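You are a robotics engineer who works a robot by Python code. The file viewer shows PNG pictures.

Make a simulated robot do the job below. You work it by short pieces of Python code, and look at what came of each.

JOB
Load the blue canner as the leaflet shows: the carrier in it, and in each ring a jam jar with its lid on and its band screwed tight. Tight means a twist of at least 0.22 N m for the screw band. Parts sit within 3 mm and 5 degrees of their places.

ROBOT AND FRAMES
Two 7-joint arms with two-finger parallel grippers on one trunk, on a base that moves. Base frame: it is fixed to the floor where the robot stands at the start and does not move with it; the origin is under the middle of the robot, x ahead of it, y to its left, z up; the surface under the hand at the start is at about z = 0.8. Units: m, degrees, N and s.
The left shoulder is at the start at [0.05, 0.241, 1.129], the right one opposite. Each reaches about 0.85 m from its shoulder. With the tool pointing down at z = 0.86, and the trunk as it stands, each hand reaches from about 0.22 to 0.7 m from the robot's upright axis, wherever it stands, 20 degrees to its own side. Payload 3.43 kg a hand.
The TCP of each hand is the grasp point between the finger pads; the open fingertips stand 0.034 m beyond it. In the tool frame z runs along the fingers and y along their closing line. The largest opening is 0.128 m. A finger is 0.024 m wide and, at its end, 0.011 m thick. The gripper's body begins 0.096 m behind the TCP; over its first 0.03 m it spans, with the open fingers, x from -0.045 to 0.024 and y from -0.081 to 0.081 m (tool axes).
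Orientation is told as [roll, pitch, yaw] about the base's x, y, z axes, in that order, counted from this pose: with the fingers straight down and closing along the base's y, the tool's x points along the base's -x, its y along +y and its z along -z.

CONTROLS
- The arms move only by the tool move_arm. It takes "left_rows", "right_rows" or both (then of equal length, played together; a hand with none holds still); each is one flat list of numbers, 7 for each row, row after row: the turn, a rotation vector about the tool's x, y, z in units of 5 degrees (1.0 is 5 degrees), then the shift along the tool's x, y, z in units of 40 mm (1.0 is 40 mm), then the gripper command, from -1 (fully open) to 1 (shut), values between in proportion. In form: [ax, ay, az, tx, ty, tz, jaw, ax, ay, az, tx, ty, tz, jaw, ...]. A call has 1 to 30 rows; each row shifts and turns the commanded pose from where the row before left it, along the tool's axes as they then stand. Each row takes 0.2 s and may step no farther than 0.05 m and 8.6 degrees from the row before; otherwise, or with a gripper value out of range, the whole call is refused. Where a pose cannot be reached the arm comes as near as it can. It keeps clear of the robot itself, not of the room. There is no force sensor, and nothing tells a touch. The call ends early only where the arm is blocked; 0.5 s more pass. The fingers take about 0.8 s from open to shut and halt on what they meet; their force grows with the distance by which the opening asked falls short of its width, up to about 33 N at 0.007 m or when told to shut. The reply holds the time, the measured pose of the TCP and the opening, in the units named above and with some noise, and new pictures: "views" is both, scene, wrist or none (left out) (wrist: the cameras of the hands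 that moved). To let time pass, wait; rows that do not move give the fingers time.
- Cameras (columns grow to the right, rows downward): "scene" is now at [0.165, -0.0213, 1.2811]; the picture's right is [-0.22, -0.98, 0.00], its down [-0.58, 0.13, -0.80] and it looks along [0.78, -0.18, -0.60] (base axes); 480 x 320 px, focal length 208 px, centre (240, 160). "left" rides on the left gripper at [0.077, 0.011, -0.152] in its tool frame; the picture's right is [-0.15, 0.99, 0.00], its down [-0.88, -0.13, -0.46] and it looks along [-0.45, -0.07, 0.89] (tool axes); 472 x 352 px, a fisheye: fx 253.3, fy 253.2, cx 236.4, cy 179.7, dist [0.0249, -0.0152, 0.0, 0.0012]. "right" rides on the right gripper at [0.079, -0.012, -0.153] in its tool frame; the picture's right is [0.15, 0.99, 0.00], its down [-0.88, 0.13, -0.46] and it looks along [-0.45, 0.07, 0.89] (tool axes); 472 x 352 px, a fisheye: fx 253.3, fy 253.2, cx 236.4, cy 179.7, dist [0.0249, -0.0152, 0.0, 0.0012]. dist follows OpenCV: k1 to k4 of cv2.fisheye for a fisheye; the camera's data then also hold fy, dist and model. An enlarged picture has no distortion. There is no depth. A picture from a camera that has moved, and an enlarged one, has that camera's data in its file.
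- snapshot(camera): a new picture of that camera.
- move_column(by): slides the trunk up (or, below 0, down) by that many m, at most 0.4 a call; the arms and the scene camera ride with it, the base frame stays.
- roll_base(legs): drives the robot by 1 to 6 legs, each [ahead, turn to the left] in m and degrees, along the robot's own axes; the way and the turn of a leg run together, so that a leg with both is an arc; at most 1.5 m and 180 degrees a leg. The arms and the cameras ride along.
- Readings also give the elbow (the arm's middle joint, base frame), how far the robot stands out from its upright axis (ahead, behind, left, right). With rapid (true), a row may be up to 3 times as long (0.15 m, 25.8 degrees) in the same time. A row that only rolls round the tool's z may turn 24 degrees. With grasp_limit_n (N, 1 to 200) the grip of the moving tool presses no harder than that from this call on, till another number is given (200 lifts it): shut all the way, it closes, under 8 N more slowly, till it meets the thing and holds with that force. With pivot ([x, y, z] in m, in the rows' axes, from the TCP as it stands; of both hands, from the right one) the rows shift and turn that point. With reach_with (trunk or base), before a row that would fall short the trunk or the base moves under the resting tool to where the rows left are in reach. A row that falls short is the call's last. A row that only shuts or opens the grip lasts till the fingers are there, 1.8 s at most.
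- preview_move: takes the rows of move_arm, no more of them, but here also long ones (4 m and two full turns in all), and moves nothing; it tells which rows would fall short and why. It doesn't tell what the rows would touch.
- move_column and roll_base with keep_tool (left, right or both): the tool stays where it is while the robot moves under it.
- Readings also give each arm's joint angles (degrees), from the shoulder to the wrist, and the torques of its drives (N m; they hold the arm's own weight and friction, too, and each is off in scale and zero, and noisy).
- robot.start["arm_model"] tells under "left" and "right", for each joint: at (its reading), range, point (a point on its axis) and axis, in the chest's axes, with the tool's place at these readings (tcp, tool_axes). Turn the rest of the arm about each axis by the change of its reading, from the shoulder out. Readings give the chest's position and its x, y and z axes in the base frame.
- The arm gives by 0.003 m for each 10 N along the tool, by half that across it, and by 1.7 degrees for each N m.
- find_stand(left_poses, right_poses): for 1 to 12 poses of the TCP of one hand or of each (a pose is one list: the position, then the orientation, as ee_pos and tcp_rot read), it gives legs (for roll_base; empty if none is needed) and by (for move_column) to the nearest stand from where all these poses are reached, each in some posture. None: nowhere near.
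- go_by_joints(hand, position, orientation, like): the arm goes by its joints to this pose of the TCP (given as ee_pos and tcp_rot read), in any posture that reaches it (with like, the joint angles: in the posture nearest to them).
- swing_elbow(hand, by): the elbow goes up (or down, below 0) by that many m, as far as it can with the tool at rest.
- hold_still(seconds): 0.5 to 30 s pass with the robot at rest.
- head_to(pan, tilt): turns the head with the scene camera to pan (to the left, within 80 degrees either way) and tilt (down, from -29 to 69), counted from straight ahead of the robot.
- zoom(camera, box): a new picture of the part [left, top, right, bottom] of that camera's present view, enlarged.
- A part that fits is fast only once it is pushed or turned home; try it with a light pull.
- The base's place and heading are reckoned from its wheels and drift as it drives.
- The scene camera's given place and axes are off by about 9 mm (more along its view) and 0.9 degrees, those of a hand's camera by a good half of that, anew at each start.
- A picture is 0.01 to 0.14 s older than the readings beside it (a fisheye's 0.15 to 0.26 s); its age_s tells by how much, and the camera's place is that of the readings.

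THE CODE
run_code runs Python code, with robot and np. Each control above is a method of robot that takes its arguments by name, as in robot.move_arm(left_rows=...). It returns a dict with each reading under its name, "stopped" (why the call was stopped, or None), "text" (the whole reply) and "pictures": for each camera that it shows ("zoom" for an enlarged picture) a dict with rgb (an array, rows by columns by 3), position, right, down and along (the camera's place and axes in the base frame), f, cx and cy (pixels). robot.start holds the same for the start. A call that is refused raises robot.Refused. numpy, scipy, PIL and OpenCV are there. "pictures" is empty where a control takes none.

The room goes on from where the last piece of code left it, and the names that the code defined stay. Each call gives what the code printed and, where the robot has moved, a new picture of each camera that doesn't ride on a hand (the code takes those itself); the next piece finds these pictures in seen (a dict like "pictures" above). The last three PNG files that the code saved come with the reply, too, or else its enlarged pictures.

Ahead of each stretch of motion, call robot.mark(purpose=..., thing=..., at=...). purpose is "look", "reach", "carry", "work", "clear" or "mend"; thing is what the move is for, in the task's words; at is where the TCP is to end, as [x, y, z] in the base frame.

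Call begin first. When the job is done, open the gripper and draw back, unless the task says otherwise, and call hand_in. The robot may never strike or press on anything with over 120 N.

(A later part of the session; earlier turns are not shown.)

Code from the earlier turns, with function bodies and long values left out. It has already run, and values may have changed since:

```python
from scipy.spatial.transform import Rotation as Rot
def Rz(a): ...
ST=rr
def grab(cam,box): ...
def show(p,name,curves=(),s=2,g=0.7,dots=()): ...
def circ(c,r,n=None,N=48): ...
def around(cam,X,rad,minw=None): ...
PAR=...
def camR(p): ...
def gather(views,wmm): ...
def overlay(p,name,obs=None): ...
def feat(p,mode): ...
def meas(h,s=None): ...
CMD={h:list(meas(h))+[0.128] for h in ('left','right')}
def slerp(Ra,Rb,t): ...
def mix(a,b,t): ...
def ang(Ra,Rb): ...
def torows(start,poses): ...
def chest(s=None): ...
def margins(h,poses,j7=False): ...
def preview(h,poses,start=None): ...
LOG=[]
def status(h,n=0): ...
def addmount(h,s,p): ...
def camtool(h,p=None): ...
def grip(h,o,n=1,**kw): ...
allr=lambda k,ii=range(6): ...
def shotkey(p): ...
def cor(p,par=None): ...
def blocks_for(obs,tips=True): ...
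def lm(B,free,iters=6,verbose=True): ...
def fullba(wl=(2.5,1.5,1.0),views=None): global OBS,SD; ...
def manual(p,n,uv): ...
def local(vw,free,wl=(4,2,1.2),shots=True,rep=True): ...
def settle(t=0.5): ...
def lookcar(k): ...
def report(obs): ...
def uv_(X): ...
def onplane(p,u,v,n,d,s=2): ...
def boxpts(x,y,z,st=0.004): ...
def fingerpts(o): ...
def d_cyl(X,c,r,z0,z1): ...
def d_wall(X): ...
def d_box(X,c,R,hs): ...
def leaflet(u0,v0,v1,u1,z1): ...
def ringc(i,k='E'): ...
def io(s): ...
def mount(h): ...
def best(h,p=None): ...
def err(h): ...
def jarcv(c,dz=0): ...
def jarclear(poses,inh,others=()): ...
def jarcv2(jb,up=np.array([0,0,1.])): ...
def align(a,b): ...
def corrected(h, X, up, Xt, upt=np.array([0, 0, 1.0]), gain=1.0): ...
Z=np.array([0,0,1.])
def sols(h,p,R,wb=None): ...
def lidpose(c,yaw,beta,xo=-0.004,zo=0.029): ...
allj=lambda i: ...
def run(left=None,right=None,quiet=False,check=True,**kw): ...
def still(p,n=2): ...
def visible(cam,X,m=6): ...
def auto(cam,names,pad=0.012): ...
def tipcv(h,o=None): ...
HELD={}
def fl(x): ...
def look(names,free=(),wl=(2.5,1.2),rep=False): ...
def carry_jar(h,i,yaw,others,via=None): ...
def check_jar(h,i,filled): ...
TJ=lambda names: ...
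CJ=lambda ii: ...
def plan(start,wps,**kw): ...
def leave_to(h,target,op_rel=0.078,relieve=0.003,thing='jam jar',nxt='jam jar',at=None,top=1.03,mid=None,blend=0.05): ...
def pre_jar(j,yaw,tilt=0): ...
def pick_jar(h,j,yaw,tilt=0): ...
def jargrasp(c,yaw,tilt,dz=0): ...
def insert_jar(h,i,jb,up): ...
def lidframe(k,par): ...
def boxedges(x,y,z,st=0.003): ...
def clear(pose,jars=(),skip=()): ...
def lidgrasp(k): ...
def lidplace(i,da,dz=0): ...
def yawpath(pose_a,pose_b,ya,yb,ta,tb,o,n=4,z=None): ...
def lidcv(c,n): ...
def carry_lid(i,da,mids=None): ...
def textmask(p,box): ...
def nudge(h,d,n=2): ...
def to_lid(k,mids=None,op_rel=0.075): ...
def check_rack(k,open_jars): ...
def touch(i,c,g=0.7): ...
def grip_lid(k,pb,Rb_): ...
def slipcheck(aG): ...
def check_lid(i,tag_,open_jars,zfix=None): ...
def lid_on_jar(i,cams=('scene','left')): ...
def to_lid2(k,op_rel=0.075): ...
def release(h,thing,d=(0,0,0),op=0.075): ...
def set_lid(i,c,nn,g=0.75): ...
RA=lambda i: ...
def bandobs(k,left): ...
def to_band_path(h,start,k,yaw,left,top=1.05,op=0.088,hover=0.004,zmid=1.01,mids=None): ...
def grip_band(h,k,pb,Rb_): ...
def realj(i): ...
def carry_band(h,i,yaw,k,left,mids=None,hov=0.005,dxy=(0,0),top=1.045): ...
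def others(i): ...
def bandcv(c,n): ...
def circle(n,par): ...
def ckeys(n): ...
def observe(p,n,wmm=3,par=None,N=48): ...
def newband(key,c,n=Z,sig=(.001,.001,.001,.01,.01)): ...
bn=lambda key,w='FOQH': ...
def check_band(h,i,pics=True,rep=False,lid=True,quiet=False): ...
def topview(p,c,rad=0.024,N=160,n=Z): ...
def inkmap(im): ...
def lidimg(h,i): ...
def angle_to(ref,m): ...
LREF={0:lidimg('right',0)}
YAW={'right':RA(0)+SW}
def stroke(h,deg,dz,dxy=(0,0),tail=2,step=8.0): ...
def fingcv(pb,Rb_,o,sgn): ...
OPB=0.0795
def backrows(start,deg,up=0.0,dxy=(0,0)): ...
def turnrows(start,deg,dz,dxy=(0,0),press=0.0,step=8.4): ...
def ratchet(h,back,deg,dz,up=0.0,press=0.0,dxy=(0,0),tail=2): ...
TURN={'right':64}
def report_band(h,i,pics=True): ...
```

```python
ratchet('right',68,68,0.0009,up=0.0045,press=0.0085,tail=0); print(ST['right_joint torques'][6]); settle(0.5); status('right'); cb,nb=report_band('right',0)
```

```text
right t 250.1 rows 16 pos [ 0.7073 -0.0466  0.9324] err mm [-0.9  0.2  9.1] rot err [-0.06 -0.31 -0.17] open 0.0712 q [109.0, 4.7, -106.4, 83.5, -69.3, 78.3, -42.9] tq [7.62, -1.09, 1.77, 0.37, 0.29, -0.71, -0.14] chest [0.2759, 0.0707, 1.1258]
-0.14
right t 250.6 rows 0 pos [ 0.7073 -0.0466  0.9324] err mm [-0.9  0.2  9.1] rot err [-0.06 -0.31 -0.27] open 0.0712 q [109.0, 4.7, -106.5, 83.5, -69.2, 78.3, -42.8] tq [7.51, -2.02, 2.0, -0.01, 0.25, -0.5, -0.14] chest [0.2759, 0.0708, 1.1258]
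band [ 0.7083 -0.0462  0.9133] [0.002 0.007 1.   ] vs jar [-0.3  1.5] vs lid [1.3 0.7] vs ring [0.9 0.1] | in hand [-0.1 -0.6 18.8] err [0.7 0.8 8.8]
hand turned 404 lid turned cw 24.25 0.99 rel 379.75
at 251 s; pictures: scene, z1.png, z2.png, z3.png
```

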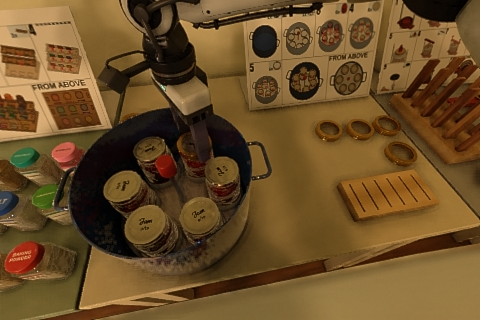

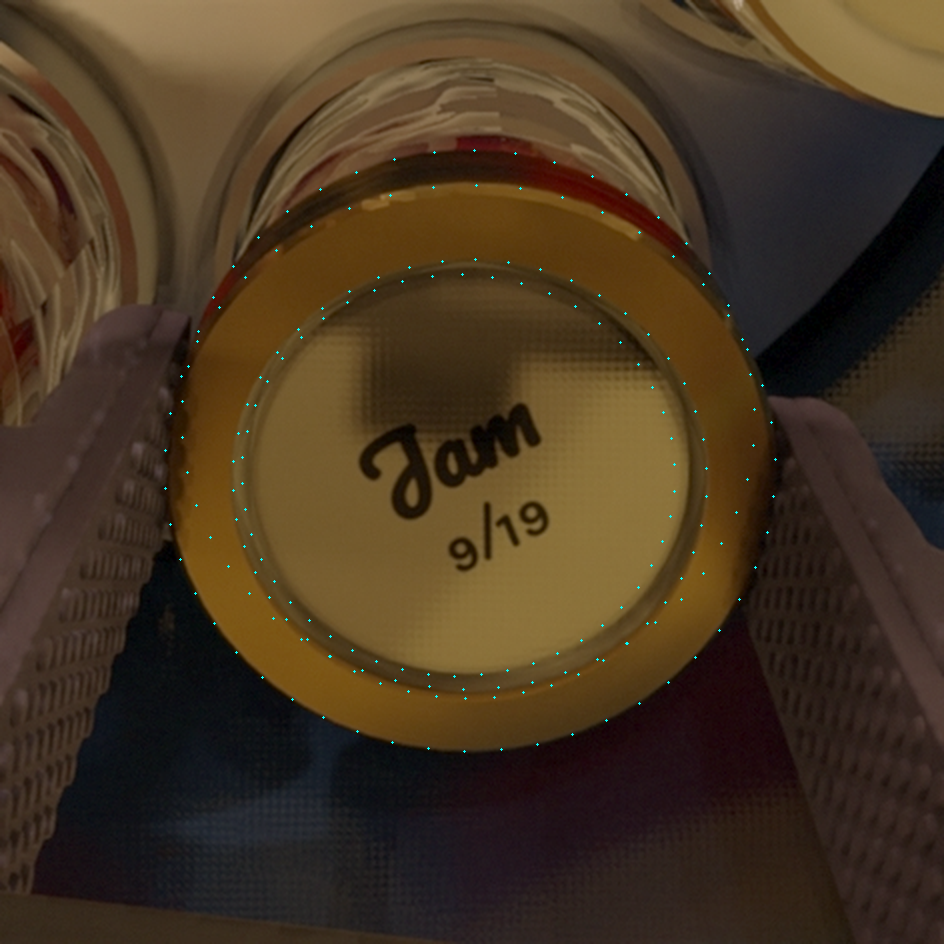

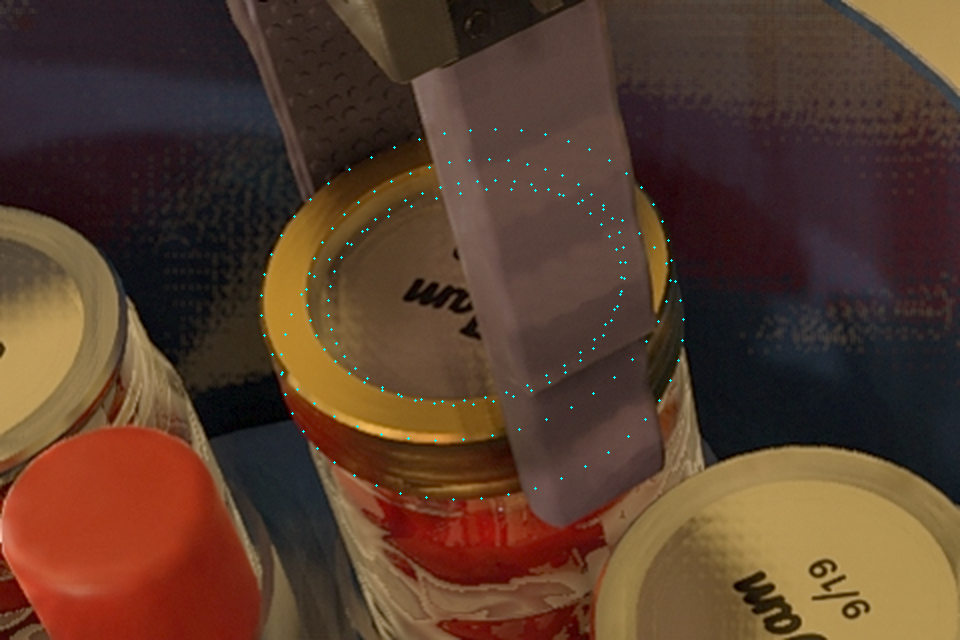

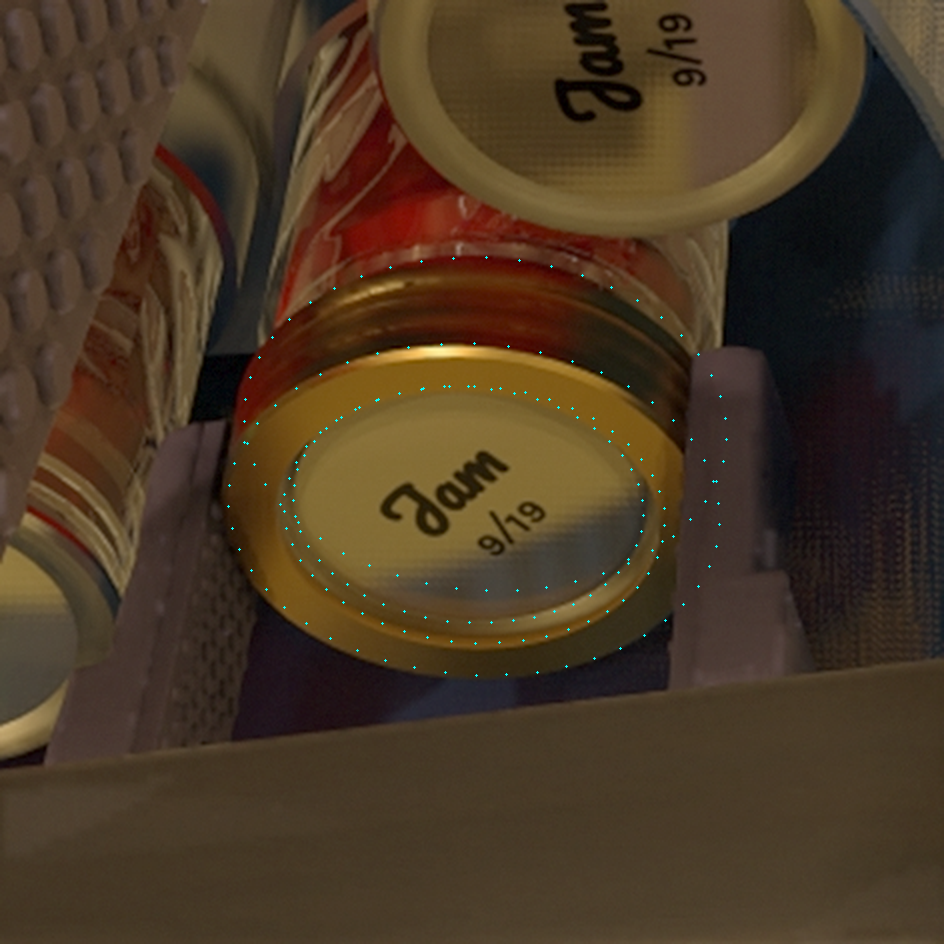

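```python
def tq7(h): return ST[h+'_joint torques'][6]
def rz_err(h): return np.degrees(Rot.from_matrix(meas(h)[1]@CMD[h][1].T).as_rotvec())[2]
def turn(h,deg,dz,press=0.0,tail=0):
    run(**{h:still(turnrows(CMD[h],deg,dz,press=press),tail)},quiet=True); YAW[h]-=deg; TURN[h]+=deg
ratchet('right',68,24,0.0003,up=0.009,press=0.008,tail=1)
for k in range(3):
    la=angle_to(LREF[0],lidimg('right',0)); print('turn',TURN['right'],'lid',-la[0],'rel',TURN['right']+la[0],'tq7',tq7('right'),'rz',round(rz_err('right'),2),'dz',round((meas('right')[0]-CMD['right'][0])[2]*1000,1))
    if k==2 or tq7('right')>0.2: break
    turn('right',22,0.0003,tail=1)
cb,nb=report_band('right',0)
```

```text
right t 254.2 rows 11 pos [ 0.7078 -0.0466  0.9312] err mm [-0.4  0.2  7.2] rot err [-0.05 -0.22 -0.27] open 0.0727 q [105.7, 5.6, -103.0, 83.4, -73.0, 80.9, -86.1] tq [9.04, -0.48, 1.79, -1.28, 0.02, -0.05, -0.12] chest [0.2756, 0.0693, 1.1286]
turn 428 lid 26.5 rel 401.5 tq7 -0.12 rz -0.27 dz 7.2
turn 450 lid 28.25 rel 421.75 tq7 -0.13 rz -0.07 dz 7.1
turn 472 lid 28.0 rel 444.0 tq7 -0.12 rz 0.13 dz 7.1
band [ 0.707  -0.047   0.9093] [0.003 0.015 1.   ] vs jar [-1.7  0.7] vs lid [-1.3 -0.8] vs ring [-0.5 -0.6] | in hand [ 1.1 -0.7 19.6] err [-0.5 -1.2  5.4]
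hand turned 472 lid turned cw 28.0 0.99 rel 444.0
at 256 s; pictures: scene, z1.png, z2.png, z3.png
```

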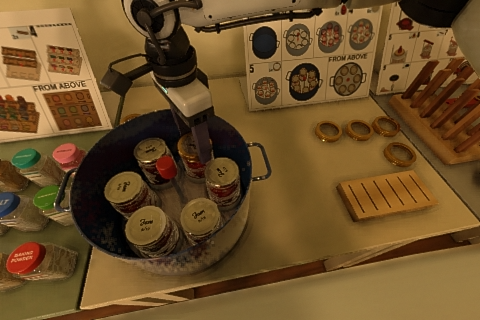

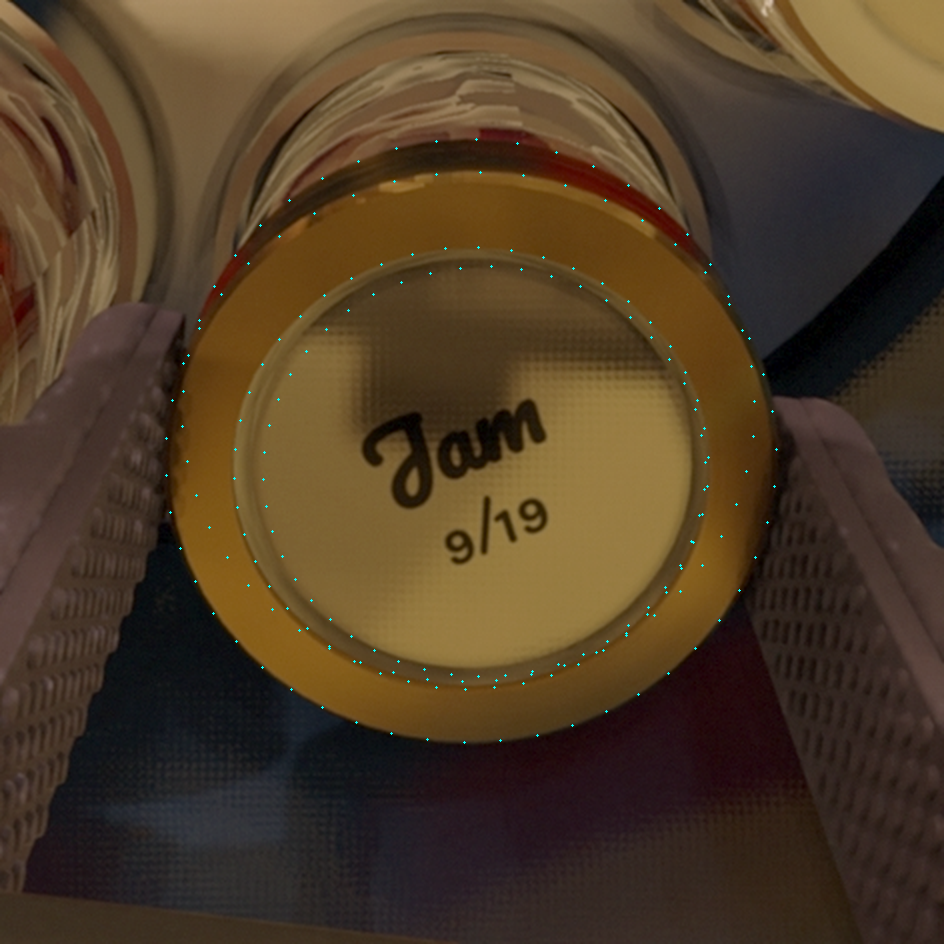

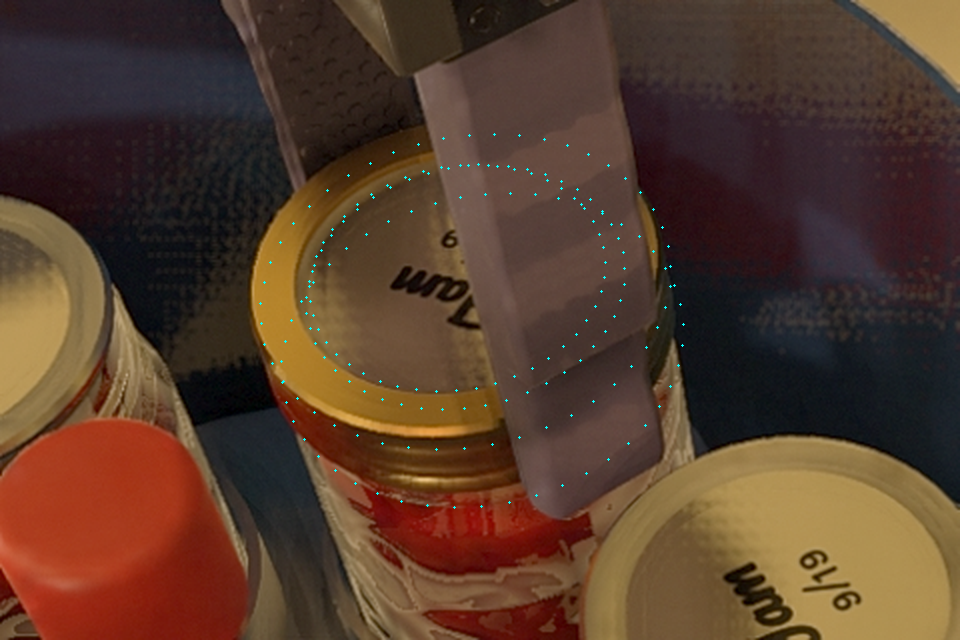

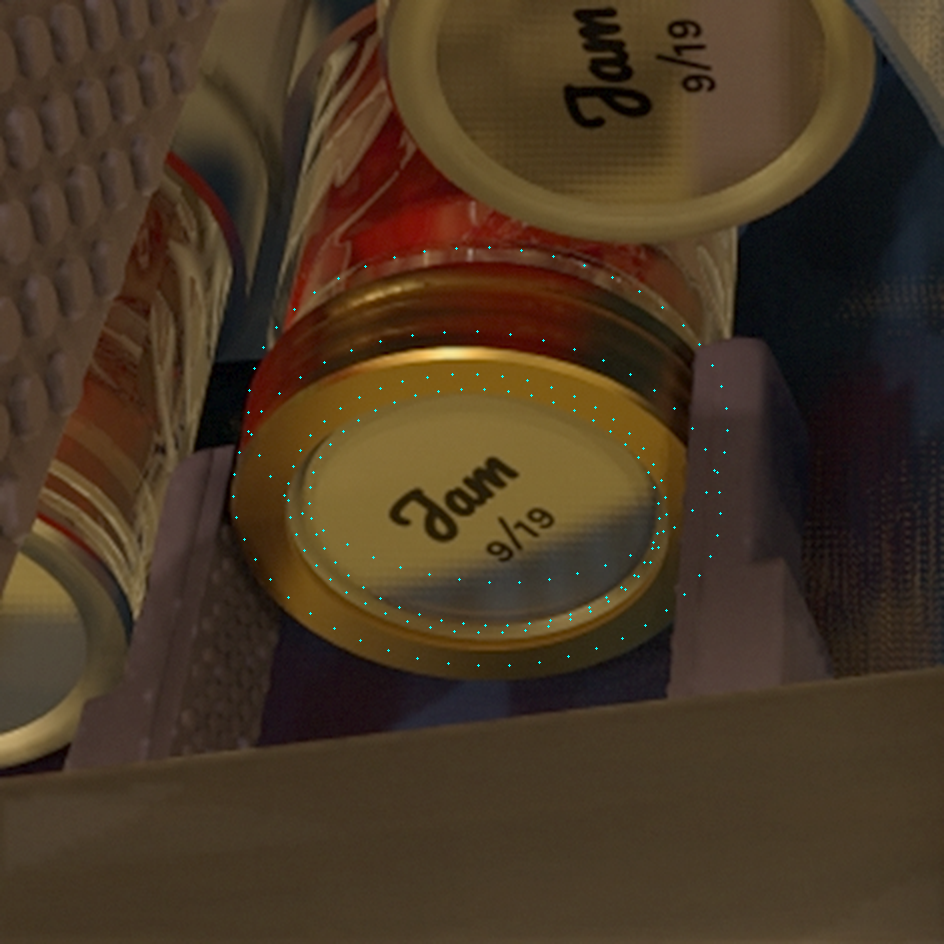

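```python
def probe(h,i):
    la=angle_to(LREF[i],lidimg(h,i)); print('turn',TURN[h],'lid',-la[0],'rel',TURN[h]+la[0],'tq7',tq7(h),'rz',round(rz_err(h),2),'dz',round((meas(h)[0]-CMD[h][0])[2]*1000,1),'z',meas(h)[0][2]); return la[0]
ratchet('right',68,24,0.0003,up=0.0075,press=0.008,tail=1)
for k in range(3):
    probe('right',0)
    if k==2 or tq7('right')>0.2: break
    turn('right',22,0.0003,tail=1)
c=np.r_[PAR['L0z'][:2],0.913]; show(around('right',c,0.05),'z1.png',[]); show(around('scene',c-0.01*Z,0.06),'z2.png',[]); show(around('left',c-0.01*Z,0.06),'z3.png',[])
```

```text
right t 259.6 rows 11 pos [ 0.7086 -0.0455  0.9302] err mm [0.4 1.3 7.6] rot err [ 0.03 -0.28  0.33] open 0.072 q [105.6, 5.4, -102.7, 83.3, -73.2, 81.0, -86.4] tq [8.25, -0.45, 1.94, -0.83, 0.2, -0.17, 0.0] chest [0.2765, 0.0723, 1.1272]
turn 496 lid 43.0 rel 453.0 tq7 0.0 rz 0.33 dz 7.6 z 0.9302
turn 518 lid 63.75 rel 454.25 tq7 0.02 rz 0.13 dz 8.4 z 0.9307
turn 540 lid 83.75 rel 456.25 tq7 -0.04 rz 0.13 dz 5.8 z 0.9278
at 262 s; pictures: scene, z1.png, z2.png, z3.png
```

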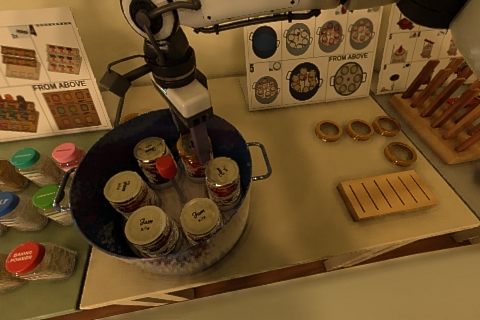

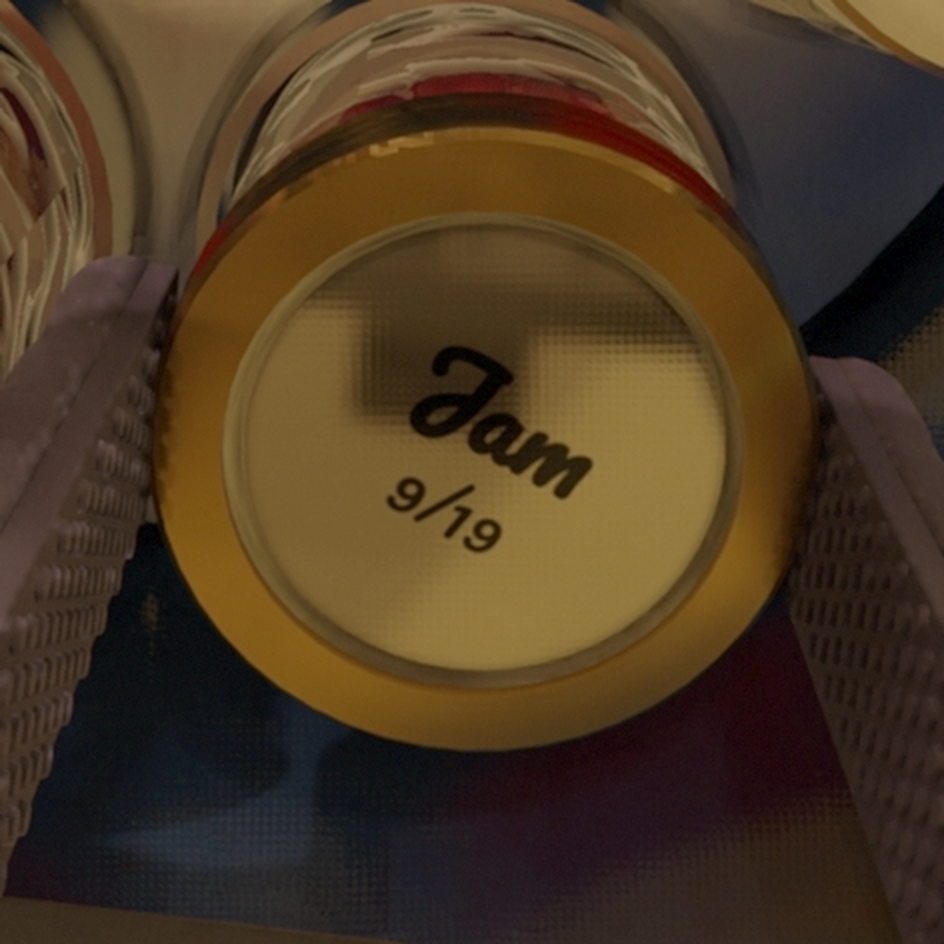

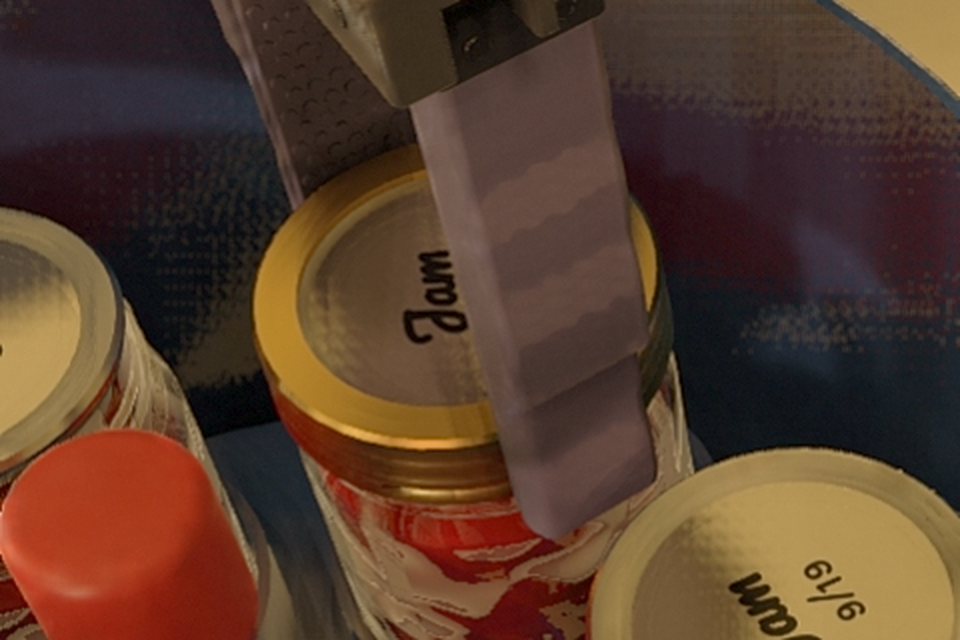

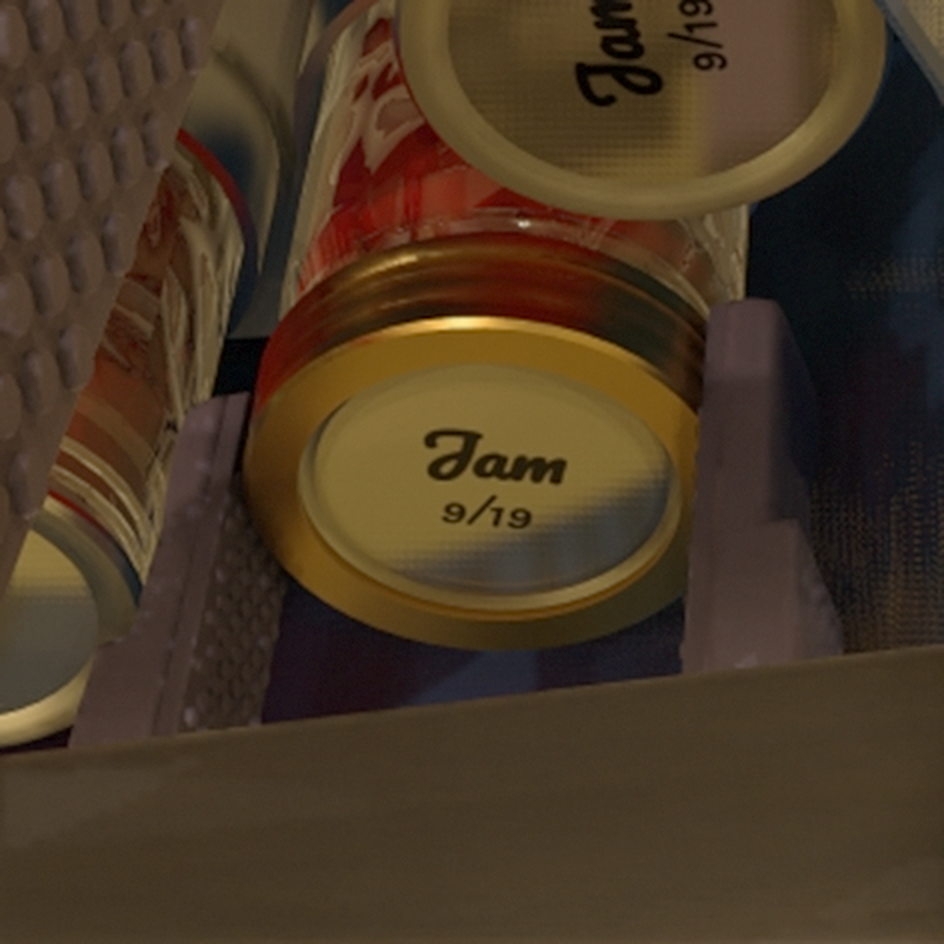

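```python
am=robot.start['arm_model']; print(am['right'].keys() if isinstance(am['right'],dict) else type(am['right'])); print(str(am['right'])[:900])
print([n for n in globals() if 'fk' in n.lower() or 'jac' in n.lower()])
for s,c in LOG[-16:]: print(s['time_s'],'cmdz %.4f'%c['right'][0][2],'z',s['right_ee_pos'][2],s['right_opening'],s['right_joint torques'],s['right_joint angles'][6])
```

```text
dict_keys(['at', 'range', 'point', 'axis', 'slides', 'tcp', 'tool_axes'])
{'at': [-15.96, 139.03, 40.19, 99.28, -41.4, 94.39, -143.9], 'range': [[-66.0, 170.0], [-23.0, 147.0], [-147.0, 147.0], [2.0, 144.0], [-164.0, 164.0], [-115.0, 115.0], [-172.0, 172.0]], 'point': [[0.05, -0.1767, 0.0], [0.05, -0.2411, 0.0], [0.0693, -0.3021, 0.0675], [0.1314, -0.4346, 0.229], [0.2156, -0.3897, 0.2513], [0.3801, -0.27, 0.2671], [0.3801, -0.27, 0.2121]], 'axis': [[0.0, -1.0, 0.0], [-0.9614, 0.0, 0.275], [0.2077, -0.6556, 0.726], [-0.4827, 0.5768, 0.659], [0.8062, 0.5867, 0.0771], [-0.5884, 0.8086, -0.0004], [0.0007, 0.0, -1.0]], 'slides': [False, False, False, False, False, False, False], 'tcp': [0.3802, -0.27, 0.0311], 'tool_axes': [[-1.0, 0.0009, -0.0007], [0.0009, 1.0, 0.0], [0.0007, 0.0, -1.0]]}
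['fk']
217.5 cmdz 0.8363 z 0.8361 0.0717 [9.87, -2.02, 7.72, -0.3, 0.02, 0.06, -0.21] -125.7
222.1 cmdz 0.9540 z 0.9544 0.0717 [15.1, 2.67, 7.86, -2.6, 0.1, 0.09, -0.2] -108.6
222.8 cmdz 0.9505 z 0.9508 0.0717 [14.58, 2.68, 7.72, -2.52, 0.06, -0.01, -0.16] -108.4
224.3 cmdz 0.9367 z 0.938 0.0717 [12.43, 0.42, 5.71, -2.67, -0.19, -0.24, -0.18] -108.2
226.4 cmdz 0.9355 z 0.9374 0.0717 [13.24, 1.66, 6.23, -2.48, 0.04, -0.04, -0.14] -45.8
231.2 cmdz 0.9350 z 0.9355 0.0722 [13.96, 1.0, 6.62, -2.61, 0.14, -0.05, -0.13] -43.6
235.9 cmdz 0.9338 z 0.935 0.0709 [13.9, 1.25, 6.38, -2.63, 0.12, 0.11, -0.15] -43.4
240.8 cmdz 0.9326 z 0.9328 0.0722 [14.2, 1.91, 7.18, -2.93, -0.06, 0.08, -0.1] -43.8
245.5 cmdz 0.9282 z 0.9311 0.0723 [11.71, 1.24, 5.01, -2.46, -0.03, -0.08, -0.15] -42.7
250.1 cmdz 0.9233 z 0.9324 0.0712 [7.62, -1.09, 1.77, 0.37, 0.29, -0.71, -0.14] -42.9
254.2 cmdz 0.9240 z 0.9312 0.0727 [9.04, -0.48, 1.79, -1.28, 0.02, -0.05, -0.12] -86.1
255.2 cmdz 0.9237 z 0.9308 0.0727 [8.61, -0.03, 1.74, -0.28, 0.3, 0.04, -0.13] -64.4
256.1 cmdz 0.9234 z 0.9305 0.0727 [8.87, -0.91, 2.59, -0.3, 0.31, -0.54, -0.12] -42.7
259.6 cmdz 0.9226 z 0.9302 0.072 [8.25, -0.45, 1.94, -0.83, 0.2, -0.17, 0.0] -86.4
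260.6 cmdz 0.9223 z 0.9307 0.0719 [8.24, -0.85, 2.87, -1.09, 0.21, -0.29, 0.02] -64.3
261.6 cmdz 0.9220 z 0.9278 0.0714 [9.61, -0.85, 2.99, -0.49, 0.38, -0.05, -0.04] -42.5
at 262 s; pictures: none, as the robot has not moved
```

```python
def jac(h,s):
    m=am[h]; q=np.radians(np.array(s[h+'_joint angles'])-m['at']); Rc_=np.array(s['chest axes']).T if np.array(s['chest axes']).shape==(3,3) else None
    Rm=np.eye(3); t=np.zeros(3); A=[];Pp=[]
    for j in range(7):
        a=np.array(m['axis'][j]); a=a/np.linalg.norm(a); p=np.array(m['point'][j]); A.append(Rm@a); Pp.append(Rm@p+t)
        Rj=Rot.from_rotvec(a*q[j]).as_matrix(); t=t+Rm@(p-Rj@p); Rm=Rm@Rj
    tcp=Rm@np.array(m['tcp'])+t
    J=np.array([np.r_[Rc_@np.cross(a,tcp-p),Rc_@a] for a,p in zip(A,Pp)]); return J
print(ST['chest axes'])
free_=np.mean([s['right_joint torques'] for s,c in LOG if s['time_s'] in (222.1,222.8)],0); print(free_)
print(np.round(jac('right',ST),3))
for s,c in LOG[-13:]:
    J=jac('right',s); d=np.array(s['right_joint torques'])-free_; W=1/np.array([.5,.6,.4,.5,.12,.2,.03])
    w=np.linalg.lstsq(np.r_[J*W[:,None],np.diag([1/5,1/5,0,1/0.3,1/0.3,0])],np.r_[d*W,np.zeros(6)],rcond=None)[0]
    print(s['time_s'],'dz %.1f'%((s['right_ee_pos'][2]-c['right'][0][2])*1000),np.round(w,2))
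```

```text
[[0.945, -0.3271, 0.0009], [0.3271, 0.945, -0.0001], [-0.0009, 0.0004, 1.0]]
[14.84   2.675  7.79  -2.56   0.08   0.04  -0.18 ]
[[ 0.187 -0.065  0.396 -0.327 -0.945  0.   ]
 [ 0.142 -0.384  0.083  0.288 -0.1   -0.952]
 [ 0.039  0.313  0.293  0.869 -0.391  0.304]
 [-0.313  0.122 -0.102 -0.17   0.341  0.925]
 [-0.191  0.131 -0.001  0.556  0.808 -0.195]
 [-0.134 -0.195 -0.001 -0.824  0.566 -0.006]
 [ 0.     0.     0.     0.007 -0.001 -1.   ]]
224.3 dz 1.3 [ 1.95  2.02 -7.49 -0.32  0.03  0.  ]
226.4 dz 1.9 [ 0.71  0.49 -4.85 -0.09  0.06 -0.04]
231.2 dz 0.5 [ 0.47  1.29 -3.41 -0.21  0.07 -0.05]
235.9 dz 1.2 [ 0.25  0.6  -3.48 -0.19  0.09 -0.03]
240.8 dz 0.2 [ 0.81  0.42 -1.96 -0.17  0.05 -0.08]
245.5 dz 2.9 [ 1.35  0.54 -8.94 -0.1   0.1  -0.03]
250.1 dz 9.1 [  0.2    3.17 -21.22  -0.18  -0.17  -0.04]
254.2 dz 7.2 [  0.5    1.41 -17.66  -0.37  -0.01  -0.06]
255.2 dz 7.1 [ -1.12   0.94 -18.02  -0.22  -0.08  -0.05]
256.1 dz 7.1 [  0.06   3.07 -17.78  -0.24  -0.12  -0.06]
259.6 dz 7.6 [ -0.04   2.12 -18.69  -0.31  -0.07  -0.18]
260.6 dz 8.4 [  0.62   3.09 -17.75  -0.36  -0.03  -0.2 ]
261.6 dz 5.8 [ -1.07   2.38 -15.3   -0.38  -0.09  -0.14]
at 262 s; pictures: none, as the robot has not moved
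```

```python
import io as _io, contextlib
def inhand(h,guess=None,pic=None):
    pb,Rb_=best(h); g=HELD[h][0] if guess is None else np.array(guess); c0=pb+Rb_@g
    k=newband('X',c0,-Rb_[:,2],sig=(.002,.001,.003,.01,.01)); a=around(h,c0,0.055)
    with contextlib.redirect_stdout(_io.StringIO()):
        local([(a,'OX QX')],[k],wl=(2.5,1.5),shots=False,rep=False); ob=local([(a,'FX OX QX')],[k],wl=(1.0,0.7),shots=False,rep=False)
    c,n=lidframe(k,PAR); x=Rb_.T@(c-pb)
    if pic: show(a,pic,[circ(*circle(w+'X',PAR)) for w in 'FOQ'])
    return x,Rb_.T@n
print(inhand('right',(0,-0.0006,0.017),'z1.png'))
show(around('scene',np.r_[PAR['L0z'][:2],0.86],0.075),'z2.png',[circ(*circle('i0F',PAR)),circ(*circle('o0F',PAR))])
show(around('right',np.r_[PAR['can'][:2],0.83],0.15),'z3.png',[])
print(PAR['ring'],PAR['rw'])
```

```text
(array([ 0.0001, -0.0007,  0.017 ]), array([ 0.0171,  0.0035, -0.9998]))
[0.0928 0.8305 0.039 ] [0.0016]
at 262 s; pictures: z1.png, z2.png, z3.png
```

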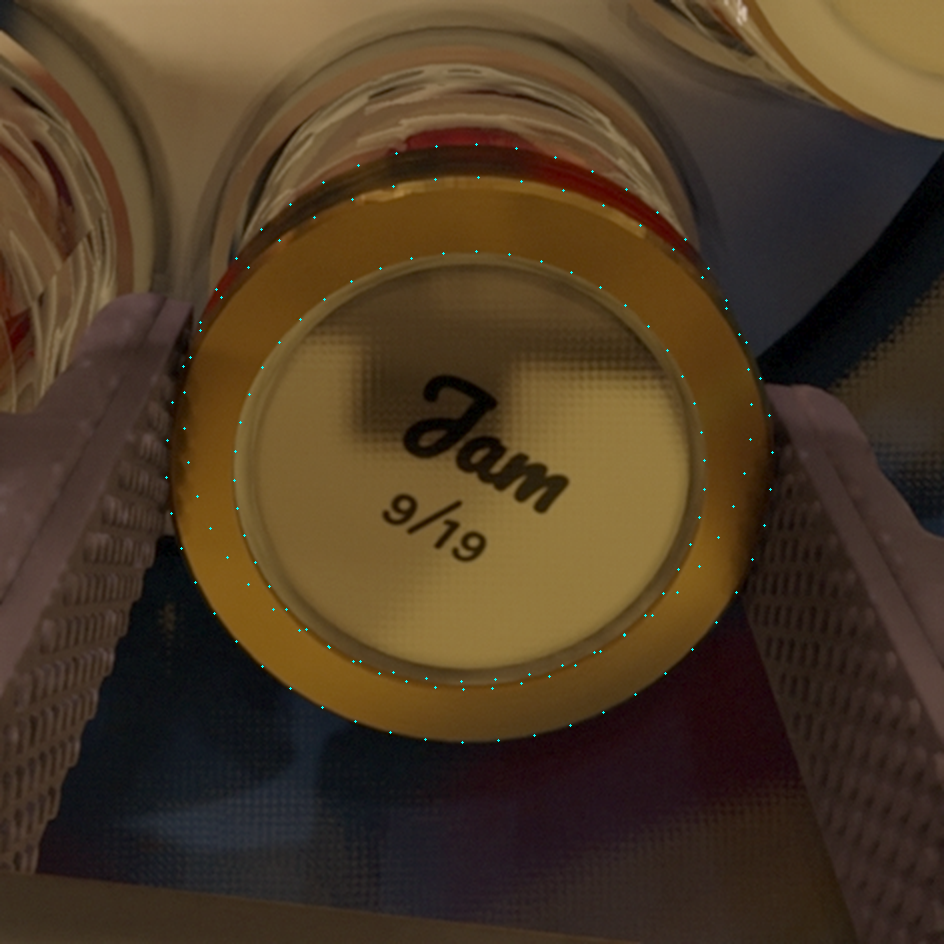

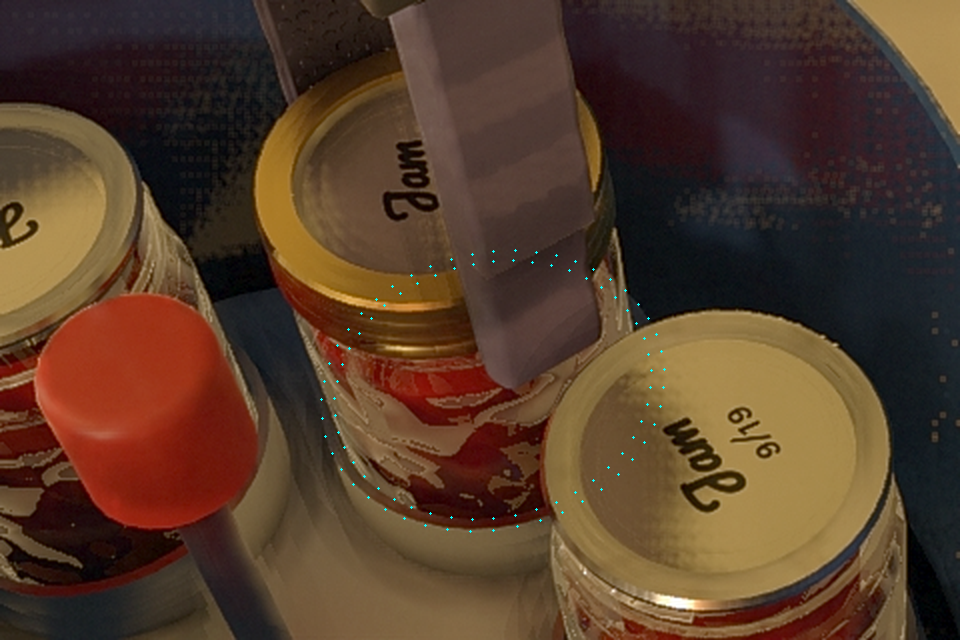

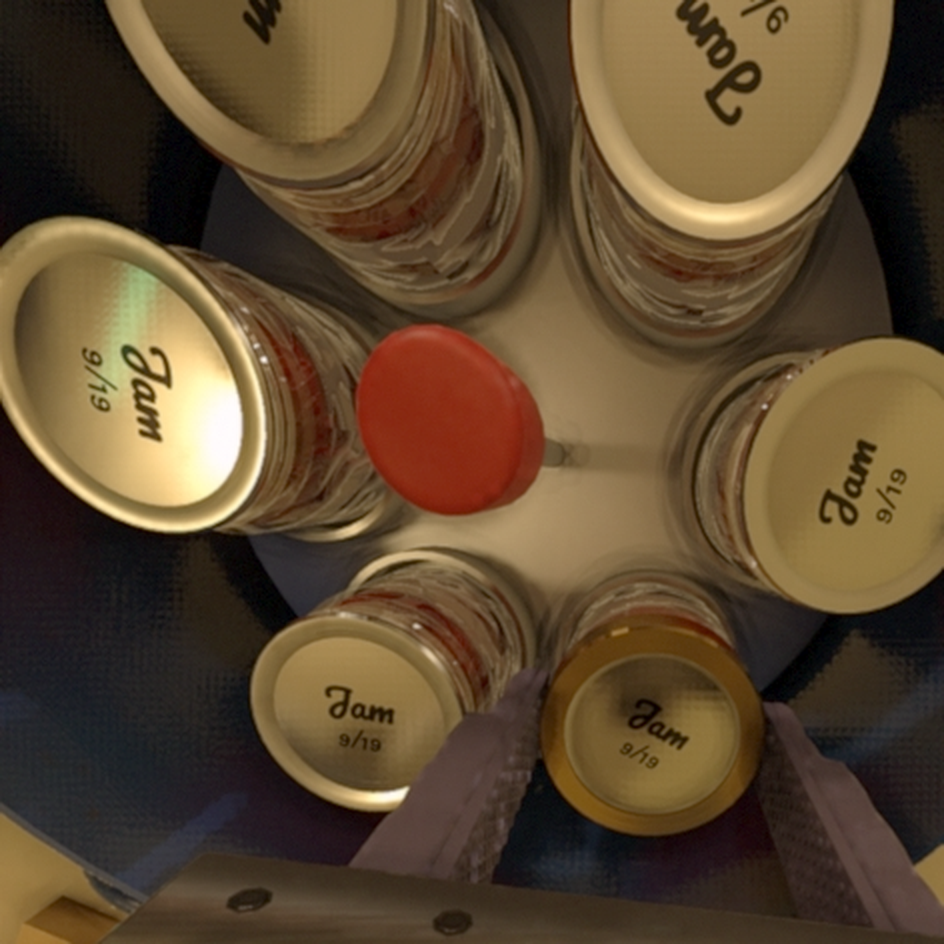

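```python
for k in range(4):
    settle(0.5); print(ST['time_s'],ST['right_joint torques'],round(rz_err('right'),2),ST['right_ee_pos'],ST['right_opening'],ST['right_joint angles'][6])
print(inhand('right',(0,-0.0006,0.017)))
```

```text
262.1 [9.53, -0.19, 2.91, -0.98, 0.35, -0.03, -0.09] 0.03 [0.7078, -0.045, 0.9278] 0.0714 -42.4
262.6 [9.5, 0.16, 2.86, -0.63, 0.3, -0.06, -0.14] -0.17 [0.7078, -0.045, 0.9278] 0.0714 -42.3
263.1 [9.53, 0.36, 3.09, -0.19, 0.27, -0.08, -0.14] -0.17 [0.7078, -0.045, 0.9278] 0.0714 -42.3
263.6 [9.28, 0.55, 3.3, 0.28, 0.26, -0.04, -0.12] -0.17 [0.7078, -0.045, 0.9278] 0.0714 -42.2
(array([ 0.0001, -0.0007,  0.0171]), array([ 0.0125,  0.006 , -0.9999]))
at 264 s; pictures: scene, 1483_zoom.png
```

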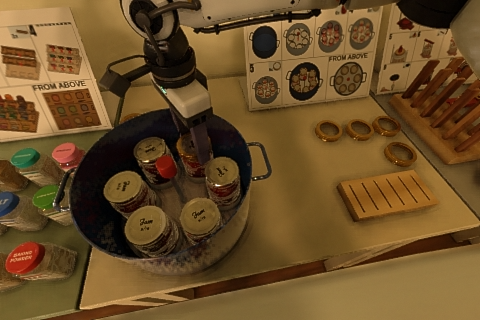

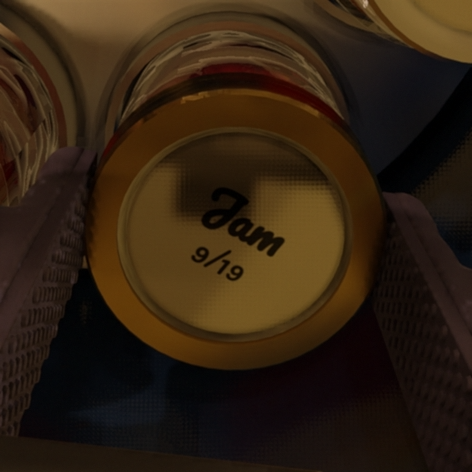

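```python
FREE={'right':free_}
def wrench(h,s=None):
    s=s or ST; J=jac(h,s); d=np.array(s[h+'_joint torques'])-FREE[h]; W=1/np.array([.5,.6,.4,.5,.12,.2,.03])
    return np.linalg.lstsq(np.r_[J*W[:,None],np.diag([1/5,1/5,0,1/0.3,1/0.3,0])],np.r_[d*W,np.zeros(6)],rcond=None)[0]
h='right'; P=backrows(CMD[h],48,up=0.9322-CMD[h][0][2],dxy=(0,-0.0004)); c1,R1,o=P[-1]
P+=[(c1-z*Z,R1,0.0) for z in (0.004,0.009,0.013,0.015)]
run(right=still(P,1)); YAW[h]+=48
print(np.round(wrench(h),2),inhand(h,(0,-0.0006,0.019),'z1.png')); probe(h,0)
```

```text
right t 267.5 rows 12 pos [ 0.7083 -0.0459  0.9304] err mm [ 0.1  1.3 13.2] rot err [-0.06 -0.44  0.03] open 0.0713 q [104.7, 5.9, -101.4, 83.7, -74.6, 81.9, -89.6] tq [2.87, -2.23, -2.5, 1.04, 0.24, -0.55, 0.06] chest [0.2751, 0.0716, 1.1275]
[ -0.11   3.89 -33.67  -0.45  -0.27  -0.24] (array([ 0.0012, -0.0006,  0.0202]), array([ 0.0063,  0.0006, -1.    ]))
turn 540 lid 84.0 rel 456.0 tq7 0.06 rz 0.03 dz 13.2 z 0.9304
at 267 s; pictures: scene, z1.png
```

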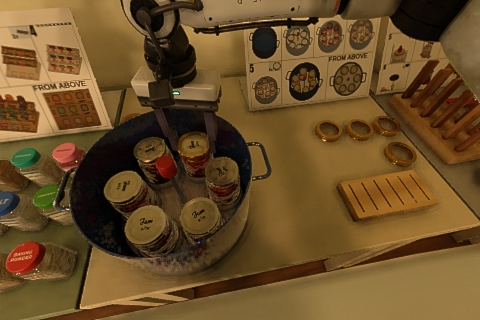

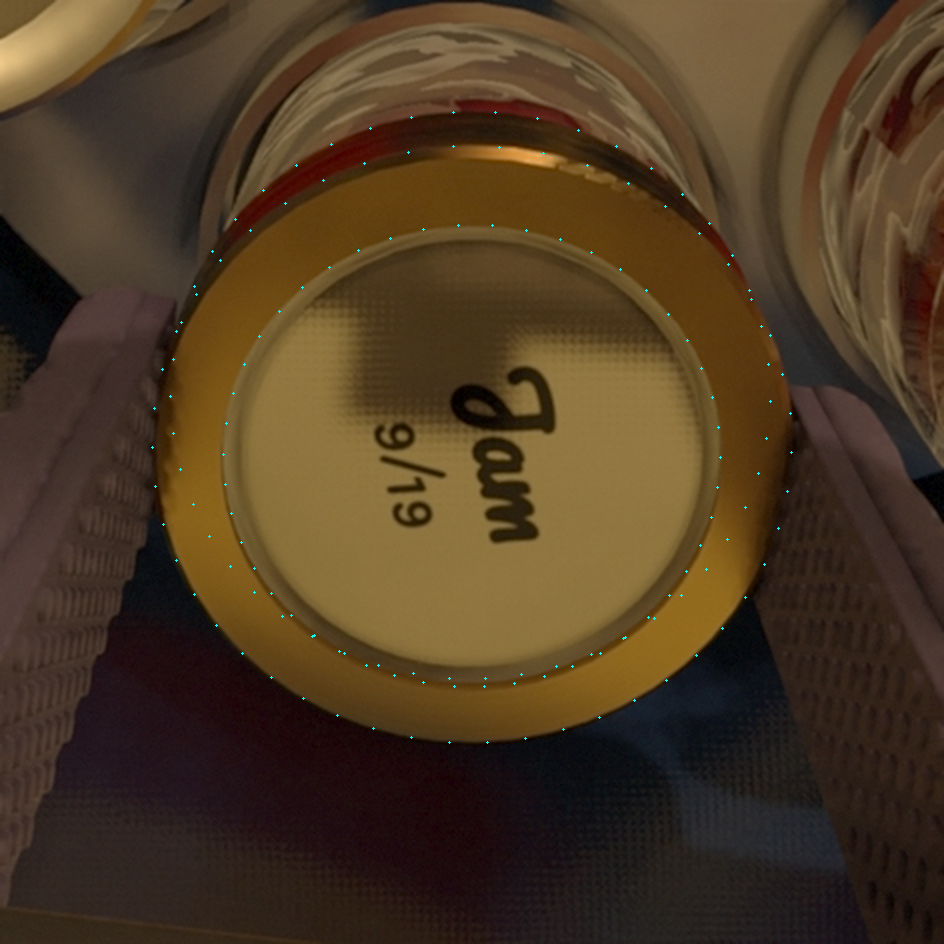

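```python
turn('right',16,0.0); r0=(ST['time_s'],tq7('right'),round(rz_err('right'),2),ST['right_joint angles'][6],np.round(wrench('right'),2)); print(r0)
for k in range(3):
    settle(0.5); print(ST['time_s'],tq7('right'),round(rz_err('right'),2),ST['right_joint angles'][6],np.round(wrench('right'),2),ST['right_opening'])
probe('right',0); print(inhand('right',(0.001,-0.0006,0.019),'z1.png'))
```

```text
(268.2, 0.09, np.float64(0.53), -74.9, array([ -0.57,   0.85, -31.64,  -0.16,  -0.19,  -0.27]))
268.7 0.04 0.63 -74.8 [ -0.64   1.56 -30.73  -0.45  -0.14  -0.22] 0.071
269.2 -0.04 0.43 -74.7 [ -0.56   1.52 -30.31  -0.42  -0.17  -0.14] 0.071
269.7 0.07 0.23 -74.5 [ -1.     0.95 -30.51  -0.38  -0.15  -0.25] 0.071
turn 556 lid 99.5 rel 456.5 tq7 0.07 rz 0.23 dz 12.9 z 0.9301
(array([ 0.0012, -0.0006,  0.0191]), array([ 0.0071,  0.0034, -1.    ]))
at 270 s; pictures: scene, z1.png
```

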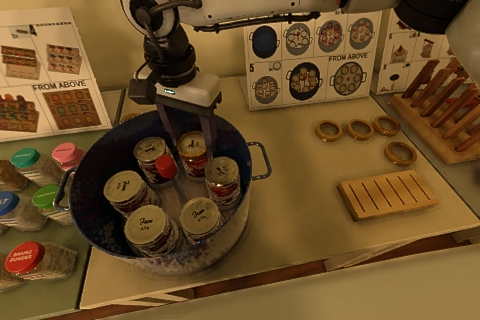

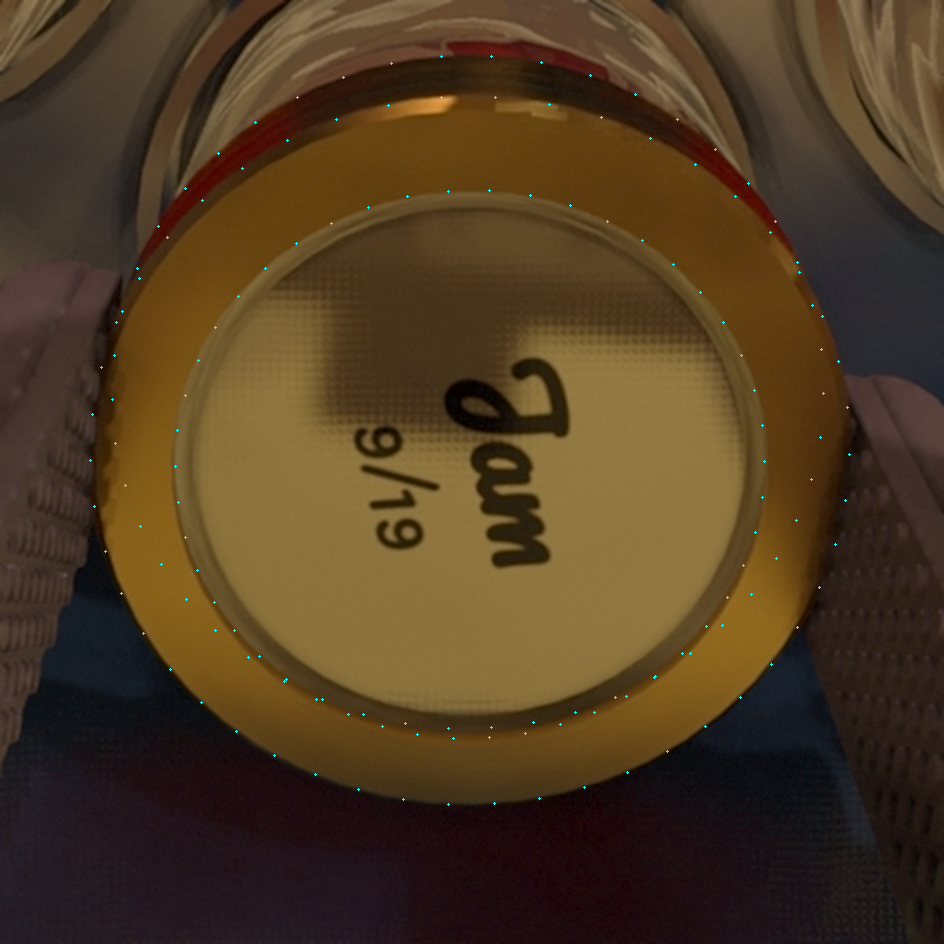

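```python
h='right'; c1,R1,o=CMD[h]
P=[(c1-z*Z,R1,0.0) for z in (0.004,0.008)]; P+=turnrows(P[-1],14,0.001,step=7.1)
run(right=P,quiet=True); YAW[h]-=14; TURN[h]+=14
def show_t(h): print(ST['time_s'],'tq7',tq7(h),'rz',round(rz_err(h),2),'j7',ST[h+'_joint angles'][6],np.round(wrench(h),2),ST[h+'_opening'],'dz',round((meas(h)[0]-CMD[h][0])[2]*1000,1))
show_t(h)
for k in range(2): settle(0.5); show_t(h)
probe('right',0); print(inhand('right',(0.001,-0.0006,0.018),'z1.png'))
show(around('scene',np.r_[PAR['L0z'][:2],0.88],0.075),'z2.png',[circ(*circle('i0F',PAR)),circ(*circle('o0F',PAR))])
```

```text
270.8 tq7 0.11 rz 0.43 j7 -60.7 [  1.08   1.   -32.92  -0.28  -0.03  -0.29] 0.0711 dz 14.8
271.3 tq7 0.1 rz 0.33 j7 -60.6 [  0.67   1.01 -31.55  -0.29  -0.16  -0.28] 0.071 dz 14.8
271.8 tq7 -0.04 rz 0.23 j7 -60.5 [  0.85   0.92 -33.07  -0.23  -0.12  -0.14] 0.071 dz 14.8
turn 570 lid 113.5 rel 456.5 tq7 -0.04 rz 0.23 dz 14.8 z 0.923
(array([ 0.0009, -0.0006,  0.0114]), array([ 0.0107,  0.0033, -0.9999]))
at 272 s; pictures: scene, z1.png, z2.png
```

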